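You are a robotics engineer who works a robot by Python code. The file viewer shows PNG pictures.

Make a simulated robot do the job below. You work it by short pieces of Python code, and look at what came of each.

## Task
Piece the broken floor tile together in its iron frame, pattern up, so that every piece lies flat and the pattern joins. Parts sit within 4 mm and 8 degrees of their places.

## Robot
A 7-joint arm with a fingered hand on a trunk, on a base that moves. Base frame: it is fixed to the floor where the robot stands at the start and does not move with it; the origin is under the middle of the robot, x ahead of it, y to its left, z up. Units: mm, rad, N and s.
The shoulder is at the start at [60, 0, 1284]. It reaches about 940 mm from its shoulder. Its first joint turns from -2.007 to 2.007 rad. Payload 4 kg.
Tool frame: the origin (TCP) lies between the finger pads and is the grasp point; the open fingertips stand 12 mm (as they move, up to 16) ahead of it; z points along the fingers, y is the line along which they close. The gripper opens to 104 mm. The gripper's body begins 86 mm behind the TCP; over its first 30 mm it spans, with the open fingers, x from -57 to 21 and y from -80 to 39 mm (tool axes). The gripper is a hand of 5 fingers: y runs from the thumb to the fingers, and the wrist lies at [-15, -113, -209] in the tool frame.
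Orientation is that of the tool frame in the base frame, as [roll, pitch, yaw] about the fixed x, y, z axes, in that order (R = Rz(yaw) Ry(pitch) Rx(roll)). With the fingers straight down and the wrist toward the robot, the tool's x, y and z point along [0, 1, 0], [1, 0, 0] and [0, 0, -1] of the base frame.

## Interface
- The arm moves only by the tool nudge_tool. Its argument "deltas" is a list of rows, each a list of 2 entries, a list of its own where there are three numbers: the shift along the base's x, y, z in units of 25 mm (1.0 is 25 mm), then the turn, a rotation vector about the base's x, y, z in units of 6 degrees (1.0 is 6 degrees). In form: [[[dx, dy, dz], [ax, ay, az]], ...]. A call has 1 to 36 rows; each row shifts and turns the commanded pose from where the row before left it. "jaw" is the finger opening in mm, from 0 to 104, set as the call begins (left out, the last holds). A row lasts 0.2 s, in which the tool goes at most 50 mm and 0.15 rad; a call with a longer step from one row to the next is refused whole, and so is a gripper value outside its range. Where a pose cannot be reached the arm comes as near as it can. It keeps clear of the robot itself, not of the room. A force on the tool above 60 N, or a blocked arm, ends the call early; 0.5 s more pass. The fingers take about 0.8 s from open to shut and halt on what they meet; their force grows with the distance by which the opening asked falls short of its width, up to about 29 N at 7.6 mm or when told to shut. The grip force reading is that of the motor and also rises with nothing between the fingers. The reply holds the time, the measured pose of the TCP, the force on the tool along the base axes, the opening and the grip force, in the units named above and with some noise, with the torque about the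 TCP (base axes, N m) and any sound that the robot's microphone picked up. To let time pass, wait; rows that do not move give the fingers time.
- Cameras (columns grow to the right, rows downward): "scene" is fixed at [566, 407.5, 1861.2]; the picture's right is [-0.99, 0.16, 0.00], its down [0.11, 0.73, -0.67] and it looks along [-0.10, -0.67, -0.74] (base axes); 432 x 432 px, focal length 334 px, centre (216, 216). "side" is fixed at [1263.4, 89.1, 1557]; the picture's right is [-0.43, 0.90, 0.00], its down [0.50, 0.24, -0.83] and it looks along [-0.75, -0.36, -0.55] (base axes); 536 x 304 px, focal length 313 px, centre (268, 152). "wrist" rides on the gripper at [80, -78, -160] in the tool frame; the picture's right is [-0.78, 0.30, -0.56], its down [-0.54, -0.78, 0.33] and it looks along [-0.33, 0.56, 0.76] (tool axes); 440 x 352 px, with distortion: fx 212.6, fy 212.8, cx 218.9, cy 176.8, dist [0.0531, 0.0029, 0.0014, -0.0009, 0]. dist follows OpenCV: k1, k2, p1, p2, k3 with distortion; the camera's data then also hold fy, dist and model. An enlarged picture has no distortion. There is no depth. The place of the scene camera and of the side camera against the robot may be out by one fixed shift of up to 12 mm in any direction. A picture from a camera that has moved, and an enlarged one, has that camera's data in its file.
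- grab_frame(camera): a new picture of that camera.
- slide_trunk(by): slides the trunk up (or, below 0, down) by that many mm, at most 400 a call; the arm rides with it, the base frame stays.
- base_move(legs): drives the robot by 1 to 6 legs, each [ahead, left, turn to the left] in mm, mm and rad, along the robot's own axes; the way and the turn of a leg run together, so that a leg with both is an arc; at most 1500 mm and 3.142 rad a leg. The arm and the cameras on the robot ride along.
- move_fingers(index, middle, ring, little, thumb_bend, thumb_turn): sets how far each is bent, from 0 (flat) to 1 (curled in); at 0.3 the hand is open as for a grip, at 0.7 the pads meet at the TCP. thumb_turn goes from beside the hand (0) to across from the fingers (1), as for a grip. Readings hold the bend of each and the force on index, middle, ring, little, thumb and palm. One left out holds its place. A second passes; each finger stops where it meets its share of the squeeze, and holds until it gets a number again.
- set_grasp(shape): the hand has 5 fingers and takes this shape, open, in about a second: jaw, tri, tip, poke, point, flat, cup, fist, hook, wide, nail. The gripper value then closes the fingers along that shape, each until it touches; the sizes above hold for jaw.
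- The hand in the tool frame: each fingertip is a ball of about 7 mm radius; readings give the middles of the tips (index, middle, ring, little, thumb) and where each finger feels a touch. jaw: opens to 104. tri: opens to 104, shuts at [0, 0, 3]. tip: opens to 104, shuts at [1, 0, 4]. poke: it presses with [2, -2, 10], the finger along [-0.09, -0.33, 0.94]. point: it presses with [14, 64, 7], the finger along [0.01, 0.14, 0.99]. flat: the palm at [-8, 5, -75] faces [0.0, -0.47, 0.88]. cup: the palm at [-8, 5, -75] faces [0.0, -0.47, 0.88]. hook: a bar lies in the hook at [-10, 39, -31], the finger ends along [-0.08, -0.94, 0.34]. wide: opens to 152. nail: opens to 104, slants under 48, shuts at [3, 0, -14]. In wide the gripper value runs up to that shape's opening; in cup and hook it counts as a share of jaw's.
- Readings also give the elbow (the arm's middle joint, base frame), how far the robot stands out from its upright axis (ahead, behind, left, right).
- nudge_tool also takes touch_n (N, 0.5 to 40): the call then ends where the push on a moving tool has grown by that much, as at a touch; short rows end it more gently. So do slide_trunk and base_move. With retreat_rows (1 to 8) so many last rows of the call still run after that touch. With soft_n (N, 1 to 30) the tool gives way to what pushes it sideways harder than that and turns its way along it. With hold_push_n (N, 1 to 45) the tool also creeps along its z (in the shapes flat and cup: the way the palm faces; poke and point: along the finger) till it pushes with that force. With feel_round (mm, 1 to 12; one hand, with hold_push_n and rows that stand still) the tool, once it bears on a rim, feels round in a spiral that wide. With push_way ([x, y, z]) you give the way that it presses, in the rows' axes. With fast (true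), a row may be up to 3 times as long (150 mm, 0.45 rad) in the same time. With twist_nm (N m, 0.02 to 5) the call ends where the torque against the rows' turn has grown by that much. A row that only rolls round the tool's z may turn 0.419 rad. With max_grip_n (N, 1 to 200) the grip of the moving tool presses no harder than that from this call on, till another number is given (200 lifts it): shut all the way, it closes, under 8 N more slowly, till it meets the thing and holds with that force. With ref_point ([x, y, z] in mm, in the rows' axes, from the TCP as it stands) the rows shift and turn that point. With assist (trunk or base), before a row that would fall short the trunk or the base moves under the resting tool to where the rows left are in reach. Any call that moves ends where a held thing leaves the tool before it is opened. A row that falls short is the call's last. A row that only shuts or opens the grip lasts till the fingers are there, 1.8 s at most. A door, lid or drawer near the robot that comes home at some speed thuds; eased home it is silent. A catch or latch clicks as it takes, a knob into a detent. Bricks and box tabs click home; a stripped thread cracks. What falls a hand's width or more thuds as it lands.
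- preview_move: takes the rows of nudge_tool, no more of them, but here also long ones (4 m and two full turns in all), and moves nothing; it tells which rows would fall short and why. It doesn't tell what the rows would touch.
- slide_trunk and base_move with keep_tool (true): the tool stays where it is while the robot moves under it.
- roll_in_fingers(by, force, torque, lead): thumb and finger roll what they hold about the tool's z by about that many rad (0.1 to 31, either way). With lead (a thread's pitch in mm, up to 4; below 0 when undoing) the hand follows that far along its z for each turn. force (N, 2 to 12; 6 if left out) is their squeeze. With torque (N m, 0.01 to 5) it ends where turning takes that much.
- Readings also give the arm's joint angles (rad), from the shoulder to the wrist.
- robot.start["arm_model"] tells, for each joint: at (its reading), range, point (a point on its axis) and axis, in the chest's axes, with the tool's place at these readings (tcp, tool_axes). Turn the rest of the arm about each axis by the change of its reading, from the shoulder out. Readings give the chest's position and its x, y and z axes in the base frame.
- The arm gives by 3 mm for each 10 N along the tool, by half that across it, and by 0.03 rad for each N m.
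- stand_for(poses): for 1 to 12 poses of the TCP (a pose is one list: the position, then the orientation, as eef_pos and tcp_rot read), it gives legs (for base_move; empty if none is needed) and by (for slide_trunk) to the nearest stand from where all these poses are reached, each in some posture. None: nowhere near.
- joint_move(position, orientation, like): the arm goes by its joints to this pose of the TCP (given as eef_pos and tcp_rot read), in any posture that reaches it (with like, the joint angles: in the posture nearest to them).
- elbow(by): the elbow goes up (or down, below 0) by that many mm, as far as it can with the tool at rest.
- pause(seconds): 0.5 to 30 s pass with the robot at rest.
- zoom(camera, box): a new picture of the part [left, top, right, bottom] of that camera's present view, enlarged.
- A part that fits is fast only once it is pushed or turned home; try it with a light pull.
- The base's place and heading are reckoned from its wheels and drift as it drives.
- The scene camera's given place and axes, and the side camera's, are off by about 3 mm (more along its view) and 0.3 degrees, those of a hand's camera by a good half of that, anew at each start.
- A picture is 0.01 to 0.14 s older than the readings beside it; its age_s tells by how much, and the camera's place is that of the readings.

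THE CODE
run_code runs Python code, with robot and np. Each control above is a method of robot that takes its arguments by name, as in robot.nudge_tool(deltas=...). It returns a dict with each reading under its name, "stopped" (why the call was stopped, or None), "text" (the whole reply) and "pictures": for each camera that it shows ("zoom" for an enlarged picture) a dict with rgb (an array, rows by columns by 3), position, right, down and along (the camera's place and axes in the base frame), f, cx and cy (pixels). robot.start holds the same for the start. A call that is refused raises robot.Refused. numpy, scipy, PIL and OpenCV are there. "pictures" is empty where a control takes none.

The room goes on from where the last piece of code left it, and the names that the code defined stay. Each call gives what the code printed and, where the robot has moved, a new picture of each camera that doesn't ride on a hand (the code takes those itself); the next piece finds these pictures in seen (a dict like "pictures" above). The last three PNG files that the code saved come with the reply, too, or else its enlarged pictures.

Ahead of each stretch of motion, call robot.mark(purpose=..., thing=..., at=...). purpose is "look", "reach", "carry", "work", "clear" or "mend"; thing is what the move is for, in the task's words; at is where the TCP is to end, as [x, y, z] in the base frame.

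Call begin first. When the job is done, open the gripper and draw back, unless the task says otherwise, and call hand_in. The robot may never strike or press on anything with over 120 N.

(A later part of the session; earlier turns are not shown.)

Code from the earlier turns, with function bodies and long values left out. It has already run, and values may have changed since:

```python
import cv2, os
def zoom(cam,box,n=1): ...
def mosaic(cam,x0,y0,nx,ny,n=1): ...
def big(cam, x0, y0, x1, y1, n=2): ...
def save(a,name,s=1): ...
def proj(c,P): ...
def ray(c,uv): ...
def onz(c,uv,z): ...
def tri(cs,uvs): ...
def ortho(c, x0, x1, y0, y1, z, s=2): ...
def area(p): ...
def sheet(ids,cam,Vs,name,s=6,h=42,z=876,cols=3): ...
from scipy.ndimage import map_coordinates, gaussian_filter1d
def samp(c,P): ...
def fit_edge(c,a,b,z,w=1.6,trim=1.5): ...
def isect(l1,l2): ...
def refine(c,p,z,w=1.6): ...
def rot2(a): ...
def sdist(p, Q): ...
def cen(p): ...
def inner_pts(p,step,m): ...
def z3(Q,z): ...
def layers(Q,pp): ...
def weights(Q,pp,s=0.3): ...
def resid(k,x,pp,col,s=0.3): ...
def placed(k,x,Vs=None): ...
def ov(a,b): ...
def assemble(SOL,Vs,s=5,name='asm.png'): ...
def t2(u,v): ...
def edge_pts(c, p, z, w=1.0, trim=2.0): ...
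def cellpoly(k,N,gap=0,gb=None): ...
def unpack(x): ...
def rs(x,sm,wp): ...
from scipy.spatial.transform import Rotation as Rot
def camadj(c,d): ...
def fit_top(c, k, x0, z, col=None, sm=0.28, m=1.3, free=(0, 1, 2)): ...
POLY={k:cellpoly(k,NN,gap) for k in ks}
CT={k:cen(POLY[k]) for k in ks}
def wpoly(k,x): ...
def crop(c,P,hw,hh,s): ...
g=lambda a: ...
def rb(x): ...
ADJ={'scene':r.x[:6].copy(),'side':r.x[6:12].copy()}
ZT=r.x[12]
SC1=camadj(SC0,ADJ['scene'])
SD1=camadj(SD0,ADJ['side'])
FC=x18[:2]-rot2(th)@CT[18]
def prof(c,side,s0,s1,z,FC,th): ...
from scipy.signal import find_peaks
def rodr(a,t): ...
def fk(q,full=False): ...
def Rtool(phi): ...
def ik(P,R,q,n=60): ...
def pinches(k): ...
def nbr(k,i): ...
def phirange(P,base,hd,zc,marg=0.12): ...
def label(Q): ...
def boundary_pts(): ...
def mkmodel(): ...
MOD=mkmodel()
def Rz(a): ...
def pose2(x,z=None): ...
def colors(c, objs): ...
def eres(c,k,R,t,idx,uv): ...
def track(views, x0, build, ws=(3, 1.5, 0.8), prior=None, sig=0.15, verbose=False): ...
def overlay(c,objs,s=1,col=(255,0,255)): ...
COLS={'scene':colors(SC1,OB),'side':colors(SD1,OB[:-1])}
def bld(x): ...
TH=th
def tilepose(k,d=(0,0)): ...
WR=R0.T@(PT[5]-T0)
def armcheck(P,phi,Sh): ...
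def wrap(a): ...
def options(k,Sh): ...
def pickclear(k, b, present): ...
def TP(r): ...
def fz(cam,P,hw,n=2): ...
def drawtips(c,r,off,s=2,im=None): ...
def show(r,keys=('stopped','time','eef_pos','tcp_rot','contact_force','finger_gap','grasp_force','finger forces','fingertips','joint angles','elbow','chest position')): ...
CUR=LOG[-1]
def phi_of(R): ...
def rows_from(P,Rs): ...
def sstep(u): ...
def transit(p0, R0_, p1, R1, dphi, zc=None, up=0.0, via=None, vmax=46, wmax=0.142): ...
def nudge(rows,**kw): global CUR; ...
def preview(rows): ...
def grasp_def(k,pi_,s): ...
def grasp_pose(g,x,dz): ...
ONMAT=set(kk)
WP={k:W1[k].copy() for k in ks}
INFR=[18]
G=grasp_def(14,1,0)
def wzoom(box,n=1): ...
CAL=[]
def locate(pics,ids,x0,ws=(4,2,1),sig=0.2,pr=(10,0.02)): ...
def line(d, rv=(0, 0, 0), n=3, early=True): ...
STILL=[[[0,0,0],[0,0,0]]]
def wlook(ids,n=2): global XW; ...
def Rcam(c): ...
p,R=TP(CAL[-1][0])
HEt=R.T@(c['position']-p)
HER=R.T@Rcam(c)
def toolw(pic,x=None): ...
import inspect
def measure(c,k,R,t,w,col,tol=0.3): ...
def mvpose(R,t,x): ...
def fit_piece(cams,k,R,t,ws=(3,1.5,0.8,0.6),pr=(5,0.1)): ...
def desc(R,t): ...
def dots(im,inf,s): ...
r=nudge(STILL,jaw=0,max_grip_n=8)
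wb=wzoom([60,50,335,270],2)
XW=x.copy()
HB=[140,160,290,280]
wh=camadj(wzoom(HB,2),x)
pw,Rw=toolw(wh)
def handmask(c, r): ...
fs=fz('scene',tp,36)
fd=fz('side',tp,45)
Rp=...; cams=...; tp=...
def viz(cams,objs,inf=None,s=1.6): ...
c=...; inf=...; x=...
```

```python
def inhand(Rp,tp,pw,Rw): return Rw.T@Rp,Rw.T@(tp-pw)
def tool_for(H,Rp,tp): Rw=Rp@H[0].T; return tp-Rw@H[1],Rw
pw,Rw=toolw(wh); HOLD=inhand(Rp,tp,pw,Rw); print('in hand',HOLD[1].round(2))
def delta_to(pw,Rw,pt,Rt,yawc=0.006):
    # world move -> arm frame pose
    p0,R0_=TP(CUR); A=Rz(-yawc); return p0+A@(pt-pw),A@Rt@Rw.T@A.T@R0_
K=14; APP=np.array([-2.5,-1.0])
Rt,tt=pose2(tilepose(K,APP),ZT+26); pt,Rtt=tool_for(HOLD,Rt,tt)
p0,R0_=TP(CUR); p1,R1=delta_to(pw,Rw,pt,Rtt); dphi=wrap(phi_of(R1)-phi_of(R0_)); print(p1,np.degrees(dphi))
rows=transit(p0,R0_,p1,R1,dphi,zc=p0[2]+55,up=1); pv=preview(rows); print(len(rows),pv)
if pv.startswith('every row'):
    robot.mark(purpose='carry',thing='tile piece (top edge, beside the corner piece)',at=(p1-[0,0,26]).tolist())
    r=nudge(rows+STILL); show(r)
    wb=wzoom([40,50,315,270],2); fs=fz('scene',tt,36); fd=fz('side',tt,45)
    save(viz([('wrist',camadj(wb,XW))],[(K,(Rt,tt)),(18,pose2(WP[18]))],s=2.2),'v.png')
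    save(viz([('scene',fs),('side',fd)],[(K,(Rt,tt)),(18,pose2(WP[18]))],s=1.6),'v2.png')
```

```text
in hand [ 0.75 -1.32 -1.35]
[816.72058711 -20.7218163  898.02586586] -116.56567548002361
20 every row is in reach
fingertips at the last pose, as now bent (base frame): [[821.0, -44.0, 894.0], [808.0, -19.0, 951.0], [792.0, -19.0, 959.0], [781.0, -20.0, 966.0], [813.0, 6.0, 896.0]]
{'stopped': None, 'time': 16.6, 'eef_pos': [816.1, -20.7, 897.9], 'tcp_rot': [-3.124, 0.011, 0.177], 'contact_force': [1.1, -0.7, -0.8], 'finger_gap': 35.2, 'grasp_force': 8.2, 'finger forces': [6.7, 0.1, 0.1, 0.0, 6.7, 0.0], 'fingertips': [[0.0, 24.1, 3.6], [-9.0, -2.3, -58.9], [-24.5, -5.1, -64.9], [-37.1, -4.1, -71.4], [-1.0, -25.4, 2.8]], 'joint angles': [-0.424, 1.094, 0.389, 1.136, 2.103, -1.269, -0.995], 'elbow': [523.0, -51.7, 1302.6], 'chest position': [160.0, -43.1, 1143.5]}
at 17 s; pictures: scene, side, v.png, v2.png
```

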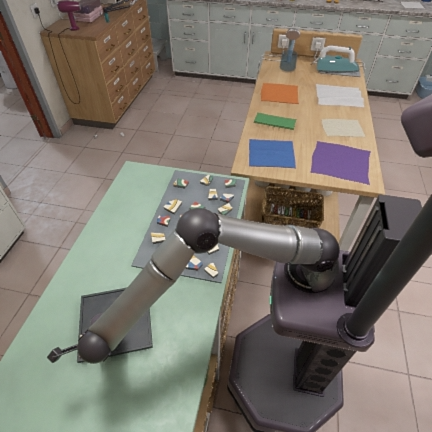

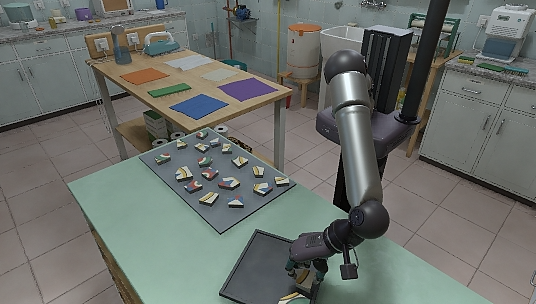

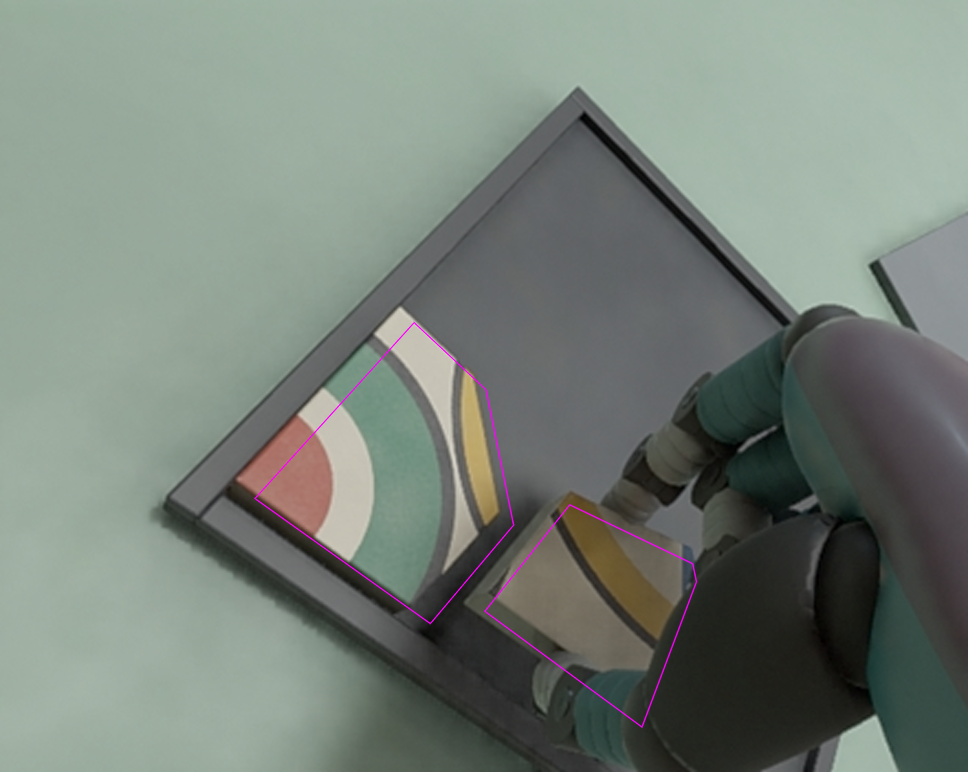

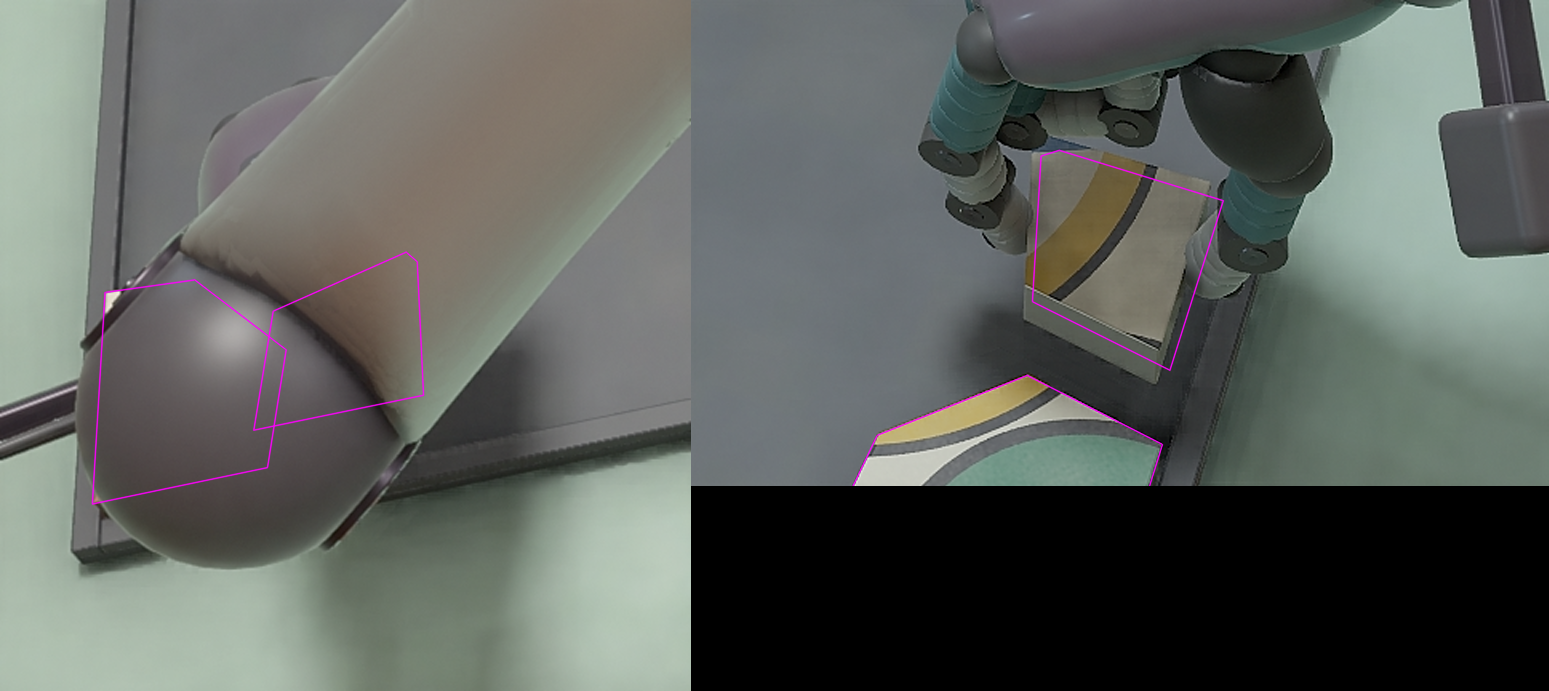

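```python
TK=15.5
src=inspect.getsource(measure) if False else None
def measure(c,k,R,t,w,col,tol=0.3):
    P,n,a,b=MOD[k]; Pw=P@R.T+t; nw=n@R.T; H,W=c['rgb'].shape[:2]
    uv=proj(c,Pw); ok=(uv[:,0]>4)&(uv[:,0]<W-5)&(uv[:,1]>4)&(uv[:,1]<H-5)&((Pw-c['position'])@c['along']>30)
    ij=np.clip(np.round(uv).astype(int),0,[W-1,H-1])
    if 'mask' in c: ok&=~c['mask'][ij[:,1],ij[:,0]]
    if 'hmask' in c and k!=c['held']: ok&=~c['hmask'][ij[:,1],ij[:,0]]
    idx=np.where(ok)[0]
    if len(idx)==0: return idx,np.zeros((0,2))
    st=0.1; e=11; ds=np.arange(-w-e*st,w+e*st+1e-6,st)
    I=samp(c,Pw[idx,None]+ds[None,:,None]*nw[idx,None]); Is=gaussian_filter1d(I,2.5,axis=1)
    ca=col[a[idx]]; cb=col[b[idx]]; out=b[idx]<0
    A=Is[:,:-2*e]; B=Is[:,2*e:]; G=np.gradient(Is,axis=1)[:,e:-e]/st
    cb0=np.where(out[:,None],0,cb)
    s=np.clip(((A*ca[:,None]).sum(-1)+(B*cb0[:,None]).sum(-1))/((ca*ca).sum(-1)+(cb0*cb0).sum(-1))[:,None],0.36 if k==c.get('held') else 0.45,1.35)
    def mism(J,cc): return np.linalg.norm(J-s[...,None]*cc[:,None],axis=-1)/(np.maximum(np.linalg.norm(cc,axis=-1),190)[:,None]*s)
    ma=mism(A,ca); mb=np.where(out[:,None],0,mism(B,cb))
    d=np.where(out[:,None,None],B-A,(cb-ca)[:,None]*s[...,None]); dn=np.linalg.norm(d,axis=-1); g=(G*d).sum(-1)/np.maximum(dn,1)
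    con=np.linalg.norm(B-A,axis=-1)
    good=(ma<np.where(out,0.11,0.2)[:,None])&(mb<0.24)&(con>np.where(out[:,None],32*s,0.5*dn))
    good&=~(out[:,None]&(a[idx]==0)[:,None]&(B.sum(-1)>A.sum(-1)))
    j=np.where(good,g,-1).argmax(1); r=np.arange(len(idx)); j1=np.clip(j,1,g.shape[1]-2)
    g0,g1,g2=g[r,j1-1],g[r,j1],g[r,j1+1]
    ok=good[r,j]&(j==j1)&(g1>=g0)&(g1>=g2)&(g1>9)
    dd=ds[e:-e][j1]+st*0.5*(g0-g2)/np.minimum(g0-2*g1+g2,-1e-6)
    return idx[ok],proj(c,Pw[idx[ok]]+dd[ok,None]*nw[idx[ok]])
def sil(c,k,R,t,grow=2.5):
    q=POLY[k]-CT[k]; P=np.vstack([z3(q,0),z3(q,-TK)])@R.T+t; m=np.zeros(c['rgb'].shape[:2],np.uint8)
    cv2.fillConvexPoly(m,cv2.convexHull(np.round(proj(c,P)).astype(np.int32)),1)
    s=c['f']/((t-c['position'])@c['along']); return cv2.dilate(m,cv2.getStructuringElement(cv2.MORPH_ELLIPSE,(2*int(grow*s)+1,)*2))>0
def armmask(c,r,pw,Rw,shift):
    # rough silhouette of hand and arm for a fixed camera
    m=np.zeros(c['rgb'].shape[:2],np.uint8); T=np.array(r['fingertips'],float)
    chain=[(T[0],T[0]+[0,12,-28],8,9),(T[0]+[0,12,-28],[10,25,-80],9,10),(T[4],T[4]+[0,-6,-30],8,9),(T[4]+[0,-6,-30],[-8,-42,-95],9,19),
           ([-8,25,-80],[-10,25,-45],10,10),([-26,22,-82],[-28,22,-50],10,10),([-44,18,-88],[-44,18,-62],9,9),([-10,25,-45],[-9,-2,-50],9,8),
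           ([5,15,-92],[-8,-60,-140],16,26),([-36,10,-95],[-20,-60,-140],16,26),([-15,-60,-140],WR,30,42),([80,-78,-160],[80,-85,-175],20,20)]
    pts=[(pw+Rw@(np.array(a)+(np.array(b)-np.array(a))*u),ra+(rb-ra)*u) for a,b,ra,rb in chain for u in np.linspace(0,1,12)]
    Wp=pw+Rw@WR; E=np.array(r['elbow'])+shift; pts+=[(Wp+(E-Wp)*u,44) for u in np.linspace(0,1,30)]
    for X,rad in pts:
        uv=proj(c,X); cv2.circle(m,tuple(np.round(uv).astype(int).tolist()),int(rad*c['f']/((X-c['position'])@c['along'])),1,-1)
    return m>0
def shots(at):
    return dict(wide=wzoom([50,60,300,260],2),close=wzoom([125,150,295,286],2),scene=fz('scene',at,36),side=fz('side',at,45))
def observe(K,H,statics,x0=None,sh=None,ws0=(6,3,1.5),ws=(3,2,1.2,0.7),name='v.png',tiltsd=0.05,possd=3.0,verbose=True):
    global XW
    x0=XW.copy() if x0 is None else np.array(x0,float)
    if sh is None:
        p0,R0_=TP(CUR); sh=shots(p0+x0[:3])
    wide,close=dict(sh['wide']),dict(sh['close'])
    def held(x):
        pw,Rw=toolw(wide,x); return Rw@H[0],pw+Rw@H[1]
    for c in(wide,close):
        ca=camadj(c,x0); c['mask']=handmask(ca,CUR); c['hmask']=sil(ca,K,*held(x0),4); c['held']=K
    xw,inf0=locate([wide],statics,x0,ws=ws0,pr=(10,0.004))
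    Rp,tp=held(xw); pw,Rw=toolw(wide,xw); fx=[]
    for nm in('scene','side'):
        c=dict(sh[nm]); c['mask']=armmask(c,CUR,pw,Rw,xw[:3]); c['held']=K; fx.append((nm,c))
    def b(x):
        a,cl=camadj(wide,x[:6]),camadj(close,x[:6]); P=mvpose(Rp,tp,x[6:])
        return [(0,cl,K,*P),(1,fx[0][1],K,*P),(2,fx[1][1],K,*P)]+[(0,a,k,*pose2(WP[k])) for k in statics]
    def prior(x): return np.r_[(x[:3]-xw[:3])/5,(x[3:6]-x0[3:6])/0.004,(x[6:9]-(x[:3]-xw[:3]))/possd,x[9:11]/tiltsd,x[11]/0.1]
    x,inf=track([COLS['wrist'],COLS['scene'],COLS['side']],np.r_[xw,np.zeros(6)],b,ws=ws,prior=prior)
    XW=x[:6].copy(); Rp,tp=mvpose(Rp,tp,x[6:]); pw,Rw=toolw(wide,XW); Hn=inhand(Rp,tp,pw,Rw)
    o=dict(R=Rp,t=tp,pw=pw,Rw=Rw,H=Hn,inf=inf,sh=sh,x=XW.copy())
    if verbose:
        print(' cam',XW.round(4).tolist(),'n',inf['n'],'med %.2f'%inf['med'],'sd',inf['sd'][6:9].round(2),np.degrees(inf['sd'][9:]).round(2))
        print(' in hand',Hn[1].round(2),'turned',np.degrees(Rot.from_matrix(Hn[0]@H[0].T).as_rotvec()).round(1))
    if name:
        objs=[(K,(Rp,tp))]+[(k,pose2(WP[k])) for k in statics]
        top=viz([('wrist',camadj(close,XW)),],objs,dict(ms=inf['ms'][:1]),1.7); t2_=viz([('wrist',camadj(wide,XW))],objs,None,1.7)
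        for m in inf['ms'][3:]: dots(t2_,dict(ms=[m]),1.7)
        bot=viz(fx,objs,dict(ms=inf['ms'][1:3]),1.5); top=np.hstack([top[:590],t2_[:590]]); Wd_=max(top.shape[1],bot.shape[1])
        save(np.vstack([np.pad(a,((0,0),(0,Wd_-a.shape[1]),(0,0))) for a in(top,bot)]),name)
    return o
def rel(k,R,t):
    # offset from its place, in the tile's axes
    d=rot2(-TH)@(t[:2]-tilepose(k)[:2]); return 'd(%.2f, %.2f) z %.2f yaw %.2f tilt %s'%(d[0],d[1],t[2]-ZT,np.degrees(wrap(np.arctan2(R[1,0],R[0,0])-TH)),np.degrees(R[:2,2]).round(1))
O=observe(K,HOLD,[18],x0=XW+[-3,2,0,0,0,0],ws0=(8,5,3,1.5),ws=(4,3,2,1.2,0.7)); print(rel(K,O['R'],O['t']))
```

```text
cam [3.9261, -1.5612, 3.6924, -0.0029, -0.0004, 0.0093] n [152, 0, 192, 474] med 0.11 sd [0.18 0.07 0.27] [0.31 0.21 0.15]
 in hand [-0.38  0.07  0.  ] turned [ 0.3 -0.4 -0.4]
d(-6.57, -4.97) z 25.04 yaw 0.62 tilt [ 0.4 -0.1]
at 17 s; pictures: v.png
```

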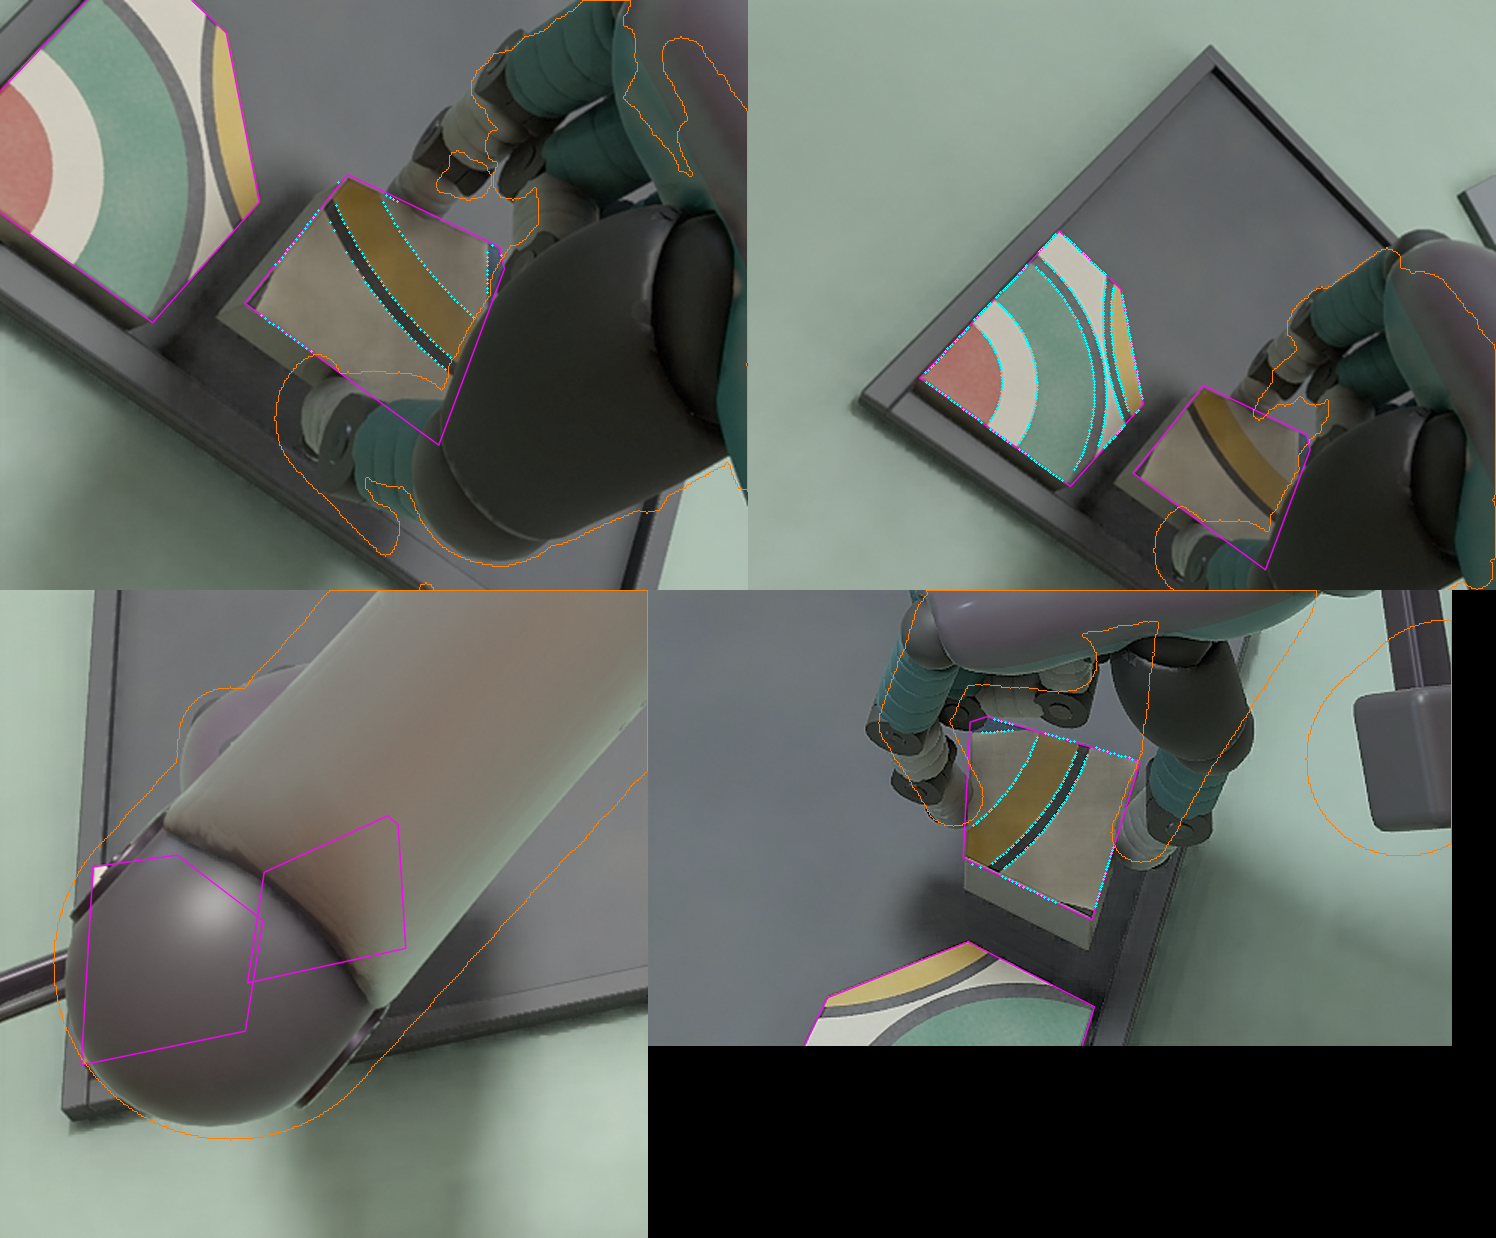

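```python
(R18,t18),inf=fit_piece([('scene',SC1),('side',SD1)],18,*pose2(WP[18]),pr=(5,0.002)); print(rel(18,R18,t18),inf['n'],inf['med'],inf['sd'].round(3))
def fit_flat(cams,k,x0,z=None,ws=(2,1.2,0.7)):
    def b(x): return [(i,c,k,*pose2(x,z)) for i,(nm,c) in enumerate(cams)]
    return track([COLS[nm] for nm,c in cams],x0,b,ws=ws,prior=lambda x:(x-x0)/[10,10,0.3])
for nm,c in(('scene',SC1),('side',SD1)):
    x,inf=fit_flat([(nm,c)],18,WP[18]); print(nm,rel(18,*pose2(x)),inf['n'],inf['med'])
for k in(0,1,2,5,4,15,17):
    (R_,t_),inf=fit_piece([('scene',SC1),('side',SD1)],k,*pose2(WP[k]),pr=(5,0.002)); print(k,(t_-pose2(WP[k])[1]).round(2),inf['med'])
c=camadj(O['sh']['wide'],O['x'])
for side,rng in((0,((-80,-50),(-20,10))),(1,((-95,-60),)),(3,((50,85),(0,30)))):
    for s0,s1 in rng:
        ds,I=prof(c,side,s0,s1,867.5,FC,TH); G_=gaussian_filter1d(I,3,order=1)*20; pk_,_=find_peaks(np.abs(G_),height=4,prominence=2)
        n=rot2(TH+side*np.pi/2)[:,0]; m=FC+n*100+rot2(TH+side*np.pi/2)[:,1]*(s0+s1)/2; vn=(c['position'][:2]-m)@n/(c['position'][2]-868)
        print(side,s0,'vn %.2f'%vn,[(float(round(ds[j],2)),round(G_[j])) for j in pk_])
```

```text
d(-0.10, -0.06) z -0.33 yaw -0.07 tilt [ 0.1 -0.1] [465, 251] 0.15555106644998157 [0.038 0.048 0.082 0.002 0.002 0.001]
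scene d(-0.20, 0.11) z 0.00 yaw -0.11 tilt [0. 0.] [472] 0.14007234761698342
side d(0.08, -0.02) z 0.00 yaw -0.04 tilt [0. 0.] [252] 0.2004376604809519
0 [ 0.29 -0.23 -0.07] 0.14819804057924588
1 [0.02 0.11 0.01] 0.10510075127894761
2 [-0.16 -0.06 -0.11] 0.13513907256534713
5 [-0.34  0.09 -0.1 ] 0.11310287663827955
4 [ 0.04 -0.05 -0.19] 0.12178187425318081
15 [0.01 0.29 0.07] 0.1410358753965707
17 [-0.07  0.2  -0.17] 0.16413882759111686
0 -80 vn -0.06 [(99.75, -11), (100.8, 19), (107.55, -8), (108.65, 46)]
0 -20 vn -0.06 [(99.8, -16), (100.8, 28), (107.7, -17), (108.65, 61)]
1 -95 vn 0.31 [(96.25, -87), (99.05, -9), (101.15, 61), (102.65, 7), (108.2, -53), (110.0, -11), (114.35, 42)]
3 50 vn -1.33 [(95.0, -25), (101.1, 36), (103.35, -7), (109.4, 40)]
3 0 vn -1.33 [(94.75, -24), (100.85, 35), (103.3, -5), (109.15, 38)]
at 17 s; pictures: none, as the robot has not moved
```

```python
def plan_to(O,K,d,z,yaw=0.0,level=1.0):
    x=tilepose(K,d); x[2]+=yaw; Rt,tt=pose2(x,ZT+z)
    rv=Rot.from_matrix(Rt@O['R'].T).as_rotvec(); rv[:2]*=level
    pt=tt+Rot.from_rotvec(rv).apply(O['pw']-O['t']); A=Rz(-0.007)
    return A@(pt-O['pw']),A@rv
def step(O,K,d,z,n=3,level=1.0,early=True,yaw=0.0,**kw):
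    dd,rv=plan_to(O,K,d,z,yaw,level); p0=TP(CUR)[0]
    r=nudge(line(dd,rv,n,early)+STILL,**kw)
    print(' cmd',dd.round(2),np.degrees(rv).round(2),'read',(TP(r)[0]-p0).round(2),'F',r['contact_force'],r.get('mean force'),'ff',r['finger forces'],'gap',r['finger_gap'])
    return r
step(O,K,(-2.5,-1.2),7,n=3)
O=observe(K,O['H'],[18],ws0=(3,1.5),ws=(2,1.2,0.7),possd=1.0,tiltsd=0.02); print(rel(K,O['R'],O['t']))
```

```text
cmd [  3.88   3.96 -18.04] [-0.12 -0.4  -0.62] read [  4.5   3.3 -17.5] F [-0.1, 0.0, -0.6] None ff [6.7, 0.0, 0.0, 0.0, 6.7, 0.0] gap 35.2
 cam [3.4763, -2.8341, 4.1478, -0.0002, -0.0002, 0.0086] n [143, 0, 194, 444] med 0.11 sd [0.15 0.07 0.24] [0.31 0.2  0.15]
 in hand [-0.53  0.15  0.16] turned [-0.   0.  -0.1]
d(-2.21, -1.93) z 7.32 yaw -0.22 tilt [-0.1 -0.1]
at 18 s; pictures: scene, side, v.png
```

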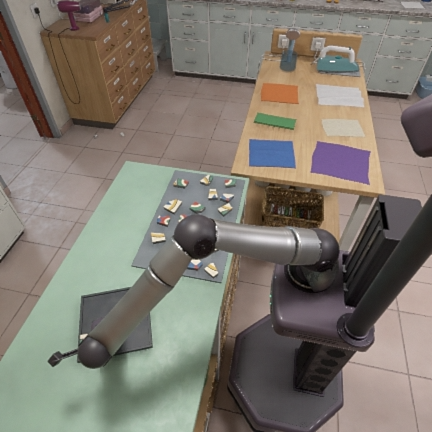

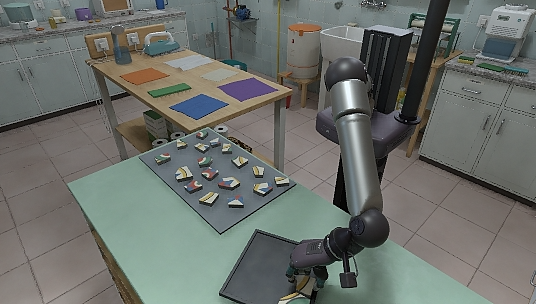

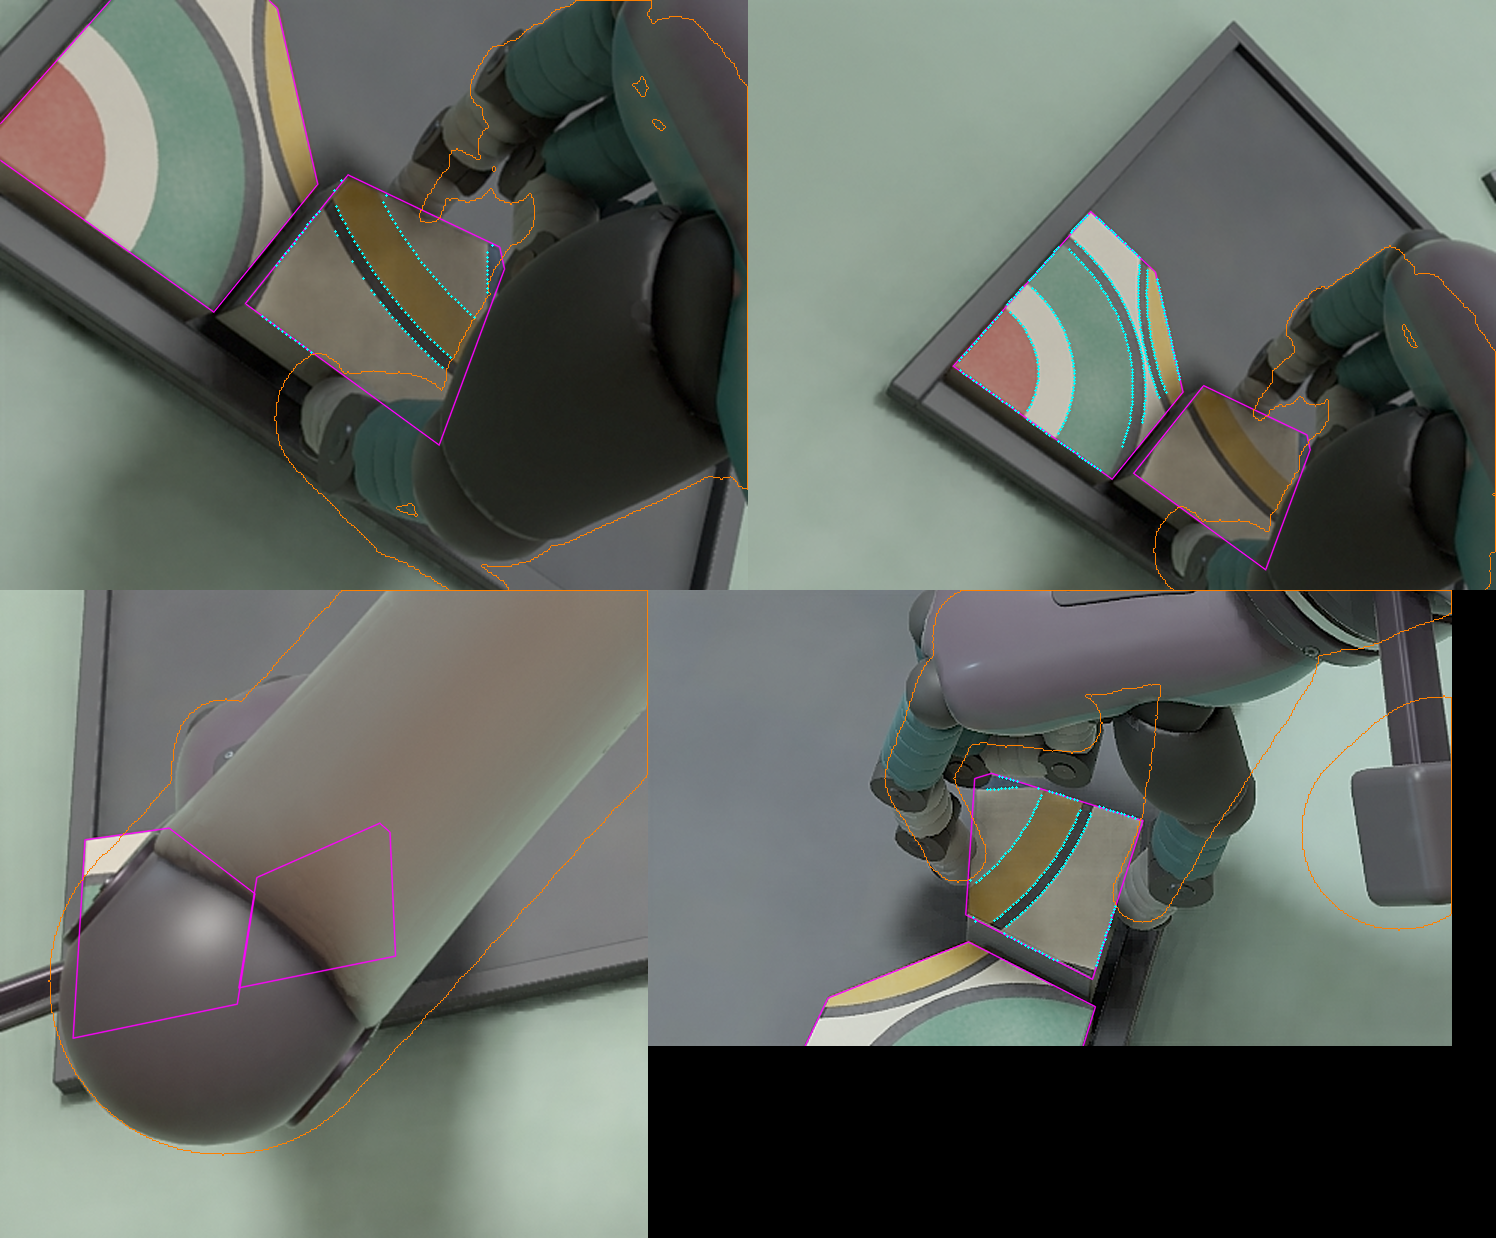

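```python
def step(O,K,d,z,n=3,level=1.0,early=True,yaw=0.0,still=2,**kw):
    dd,rv=plan_to(O,K,d,z,yaw,level); p0=TP(CUR)[0]
    r=nudge(line(dd,rv,n,early)+STILL*still,**kw)
    print(' cmd',dd.round(2),np.degrees(rv).round(2),'read',(TP(r)[0]-p0).round(2),'F',r.get('mean force',r['contact_force']),'ff',r['finger forces'],'gap',r['finger_gap'])
    return r
r=step(O,K,(0.0,0.1),0.3,n=4,touch_n=3); print(r['text'])
O=observe(K,O['H'],[18],ws0=(3,1.5),ws=(2,1.2,0.7),possd=1.0,tiltsd=0.02); print(rel(K,O['R'],O['t']))
```

```text
STOPPED stopped in row 5: the force on the tool changed by as much as was asked; the commanded pose now lies on the row's line, as far along as the tool got
 cmd [ 2.11  2.13 -7.02] [-0.12  0.11  0.22] read [ 1.1  1.9 -5.6] F [0.0, 0.1, 1.1] ff [6.9, 0.0, 0.0, 0.0, 8.1, 0.0] gap 35.2
time: 19.1
eef_pos: [821.7, -15.5, 874.8]
tcp_rot: [-3.122, 0.006, 0.165]
contact_force: [0.0, 0.1, 1.1]
torque: [0.02, -0.03, -0.02]
finger_gap: 35.2
grasp_force: 8.4
shape: tip
bend: [0.57, 1.0, 1.0, 1.0, 0.56, 1.0]
finger forces: [6.9, 0.0, 0.0, 0.0, 8.1, 0.0]
fingertips: [[0.0, 24.1, 3.6], [-9.0, -2.3, -58.9], [-24.9, -3.7, -65.0], [-37.1, -4.1, -71.4], [-1.0, -25.4, 2.8]]
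touch: [[1.1, 19.6, 4.0], -, -, -, [-1.4, -21.9, 4.6]]
joint angles: [-0.456, 1.152, 0.358, 1.082, 2.115, -1.257, -0.979]
elbow: [531.5, -39.6, 1287.2]
joints allow a turn about the tool's z of: [0.873, -1.571]
trunk travel left (down, up): [-723.0, 267.0]
robot x, y, heading: [156.7, -42.5, -0.372]
stands out: [650.0, 276.0, 420.0, 276.0]
chest position: [159.3, -44.6, 1142.8]
chest axes: [[0.9313, -0.3643, -0.0018], [0.3643, 0.9313, -0.0017], [0.0023, 0.0009, 1.0]]
stopped in row 5: the force on the tool changed by as much as was asked; the commanded pose now lies on the row's line, as far along as the tool got
 cam [5.0102, -2.0392, 4.4639, 0.0004, -0.0012, 0.007] n [149, 0, 193, 420] med 0.10 sd [0.15 0.06 0.24] [0.3  0.2  0.15]
 in hand [-0.75  0.26  0.3 ] turned [ 0.1  0.  -0.3]
d(0.14, 0.13) z 1.85 yaw 0.10 tilt [-0.  -0.4]
at 19 s; pictures: scene, side, v.png
```

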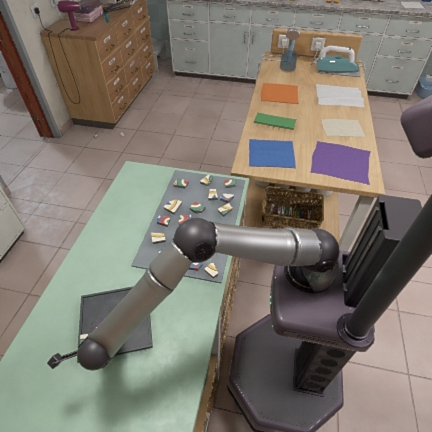

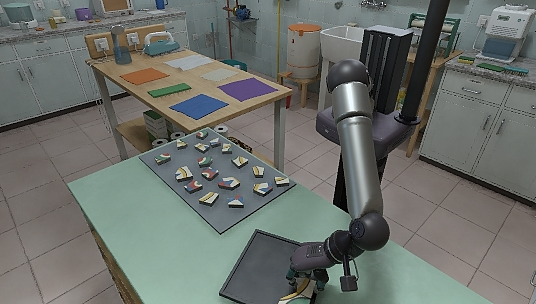

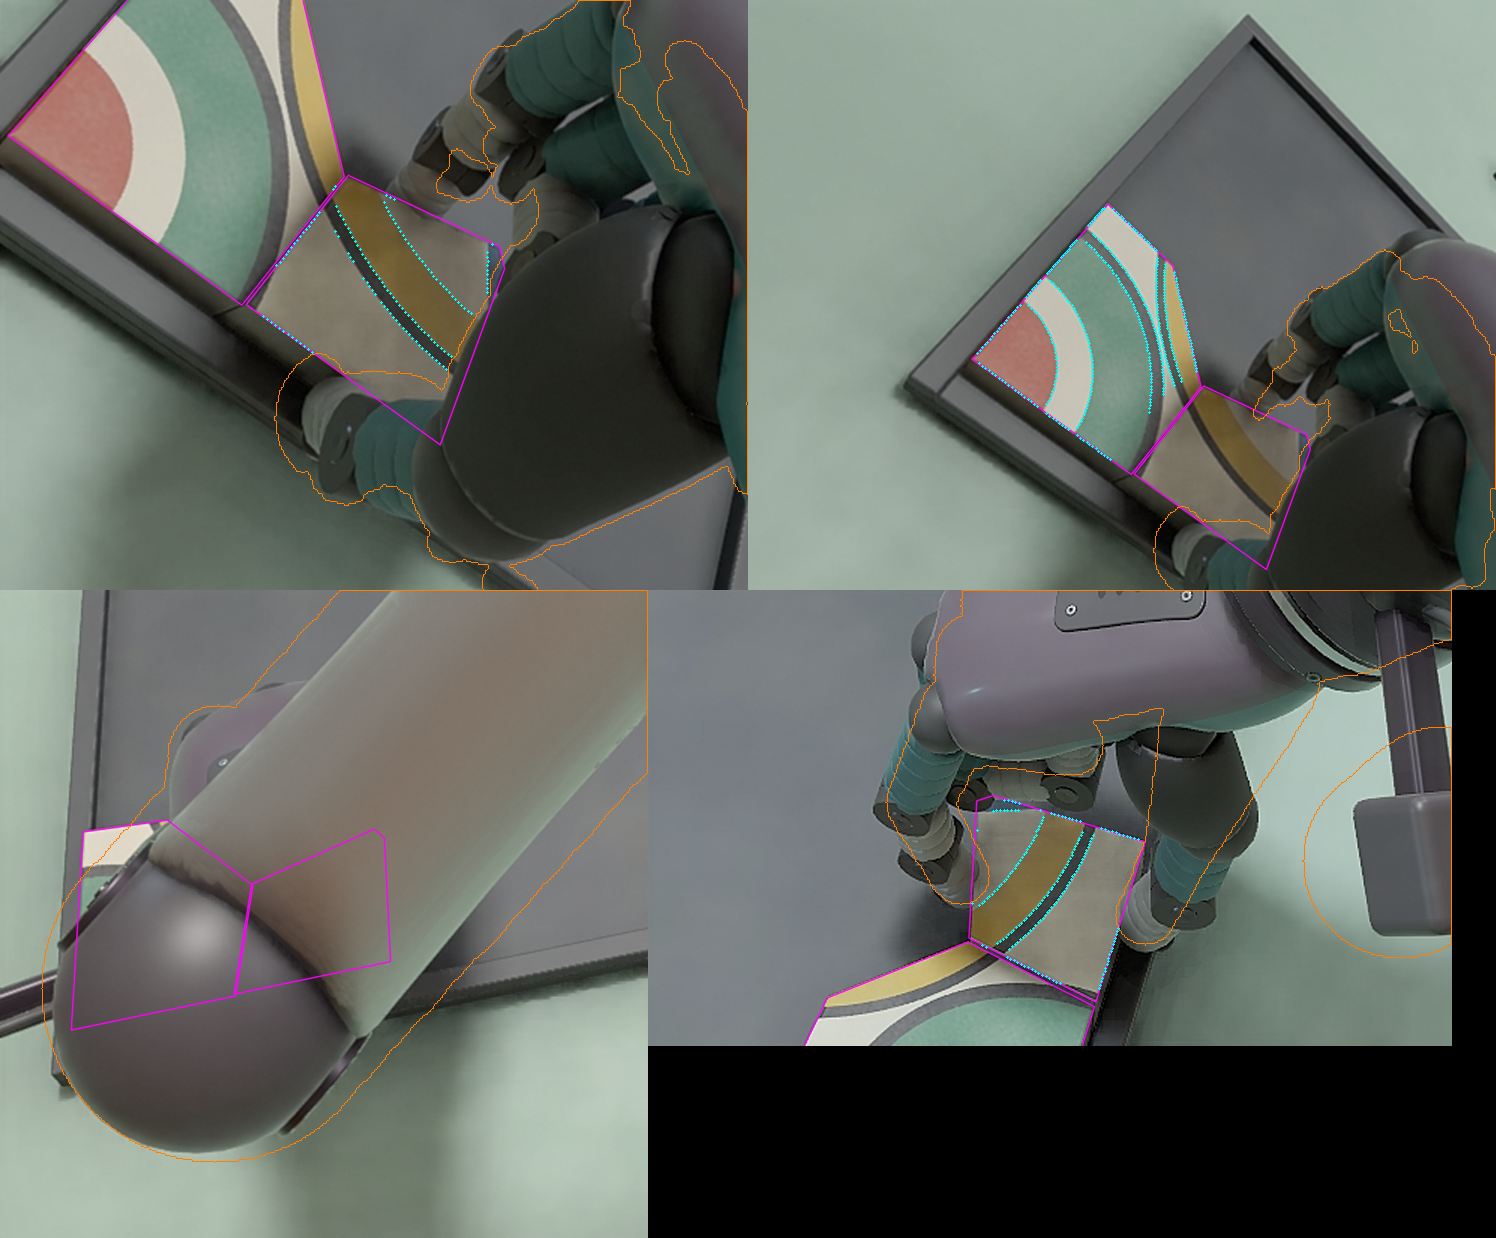

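```python
NAME={14:'top edge, beside the corner piece',0:'top edge, second',10:'second corner',4:'star, beside the first corner',11:'far edge, beside the first corner',1:'star, beside the second corner',8:'centre, far half',7:'centre, near half',16:'far edge, second',15:'third corner',12:'star, beside the third corner',6:'near edge, first',13:'near edge, second',2:'star, last',3:'bottom edge, first',9:'near edge, third',5:'bottom edge, second',17:'last corner'}
def thing(k): return 'tile piece (%s)'%NAME[k]
def release(K,G,up=26,extra=9,pre=0.0):
    p0,_=TP(CUR); robot.mark(purpose='clear',thing=thing(K),at=(p0+[0,0,up]).tolist())
    rows=[[[0,0,pre/25],[0,0,0]]]+STILL*2+[[[0,0,f*up/25],[0,0,0]] for f in(0.2,0.4,0.4)]
    r=nudge(rows,jaw=G['w']+extra)
    ONMAT.discard(K)
    if K not in INFR: INFR.append(K)
    WP[K]=tilepose(K); return r
XMAP=[]   # (TCP reading, phi, world offset, camera adjustment)
def remember(pw,x):
    p,R=TP(CUR); XMAP.append((p,phi_of(R),pw-p,np.array(x)))
def offset_at(P,ph):
    w=np.array([1/(30+np.linalg.norm(P[:2]-m[0][:2])+60*abs(wrap(ph-m[1])))**3 for m in XMAP]); w/=w.sum()
    return sum(a*m[2] for a,m in zip(w,XMAP)),sum(a*m[3] for a,m in zip(w,XMAP))
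for r_,c,x in CAL[1:]:
    p,R=TP(r_); XMAP.append((p,phi_of(R),toolw(c,x)[0]-p,x))
remember(O['pw'],O['x'])
PHI=phi_of(TP(CUR)[1])
def unwrap_to(ph,near): return near+wrap(ph-near)
def reach(K,G,phdeg,hover=20,go=True):
    global PHI,XW
    P,ph=grasp_pose(G,WP[K],hover); ph=unwrap_to(ph,np.radians(phdeg)); off,xg=offset_at(P,ph)
    p0,R0_=TP(CUR); ph0=unwrap_to(phi_of(R0_),PHI); p1=P-off; R1=Rtool(ph-0.007); dphi=ph-0.007-ph0
    rows=transit(p0,R0_,p1,R1,dphi,zc=max(p0[2],p1[2])+18); pv=preview(rows)
    print('reach',K,p1.round(1),'phi %.0f'%np.degrees(ph),len(rows),'rows',pv.split('\n')[0])
    if not pv.startswith('every row'): print(pv); return False
    if not go: return True
    robot.mark(purpose='reach',thing=thing(K),at=(p1-[0,0,hover-1]).tolist())
    r=nudge(rows+STILL,jaw=G['w']+14); PHI=ph; XW=xg.copy()
    print(' joints',r['joint angles'],'elbow',r['elbow'],'tips',r['fingertips'][0],r['fingertips'][4],'gap',r['finger_gap'])
    return r['stopped'] is None
def look_mat(K,ws=(6,4,2,1),name=None):
    global XW
    wb=wzoom([50,50,330,274],2); wb['mask']=handmask(camadj(wb,XW),CUR); ids=sorted(ONMAT)
    x,inf=locate([wb],ids,XW,ws=ws,pr=(10,0.004)); XW=x.copy(); pw,Rw=toolw(wb,x); remember(pw,x)
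    print(' cam',x.round(4).tolist(),'n',sum(inf['n']),dict((k,n) for k,n in zip(ids,inf['n']) if n>20),'med %.2f'%inf['med'],'sd',inf['sd'][:3].round(2))
    if name: save(drawtips(wb,CUR,0,2,overlay(camadj(wb,x),[(k,pose2(WP[k])) for k in ids],2)),name)
    return pw,Rw,wb
def survey(name='f.png',ids=None):
    # where the laid pieces lie, from the fixed cameras
    cs=[('scene',big2('scene')),('side',big2('side'))]; p,R=TP(CUR); off=XW[:3]
    for nm,c in cs: c['mask']=armmask(c,CUR,p+off,R,off)
    for k in (ids or INFR):
        x,inf=fit_flat(cs,k,WP[k],ws=(2.5,1.5,0.8)); (R_,t_),i2=fit_piece(cs,k,*pose2(x),ws=(1.2,0.8),pr=(3,0.05))
        if sum(inf['n'])>80: WP[k]=x
        d=rot2(-TH)@(x[:2]-tilepose(k)[:2])
        print('  piece %2d d(%5.2f,%5.2f) yaw %5.2f | free fit z %5.2f tilt %s n %s med %.2f'%(k,d[0],d[1],np.degrees(wrap(x[2]-TH)),t_[2]-ZT,np.degrees(R_[:2,2]).round(1),inf['n'],inf['med'] or 0))
    if name:
        g=(np.arange(230*4)+.5)/4-115; X,Y=np.meshgrid(g,-g); uv=proj(cs[0][1],z3(np.stack([X,Y],-1)@rot2(TH).T+FC,ZT)).astype(np.float32)
        save(cv2.remap(cs[0][1]['rgb'].astype(np.float32),uv[...,0],uv[...,1],cv2.INTER_CUBIC),name)
    return cs
def big2(cam): return camadj(big(cam,72,279,160,367,1) if cam=='scene' else big(cam,214,222,336,304,1),ADJ[cam])
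release(14,G,pre=0.5); show(CUR,('stopped','eef_pos','contact_force','finger_gap'))
K=0; G=grasp_def(0,1,1)
if reach(K,G,26):
    pw,Rw,wb=look_mat(K,name='w1.png'); P,ph=grasp_pose(G,WP[K],0.8); print(P-pw,np.degrees(wrap(ph-phi_of(Rw))))
    cs=survey()
```

```text
{'stopped': None, 'eef_pos': [822.9, -14.9, 902.0], 'contact_force': [-0.2, 0.0, -0.9], 'finger_gap': 50.0}
reach 0 [ 472.8 -225.7  893.8] phi 26 16 rows every row is in reach
 joints [1.463, 0.923, 1.014, 2.32, -0.504, 0.202, -1.026] elbow [139.4, -332.9, 1352.7] tips [-0.5, 31.3, 4.4] [0.4, -30.8, 2.8] gap 46.7
 cam [5.303, -5.3753, 3.9254, -0.0044, -0.0023, 0.0104] n 148 {0: 148} med 0.11 sd [0.69 0.79 0.81]
[  1.87792957   2.00774868 -20.07524656] -0.053402416042672075
  piece 18 d(-0.15,-0.00) yaw -0.08 | free fit z -0.46 tilt [ 0.7 -0.3] n [474, 252] med 0.18
  piece 14 d(-0.22, 0.52) yaw -0.46 | free fit z -0.00 tilt [-0.9 -0.3] n [255, 255] med 0.20
at 26 s; pictures: scene, side, w1.png, f.png
```

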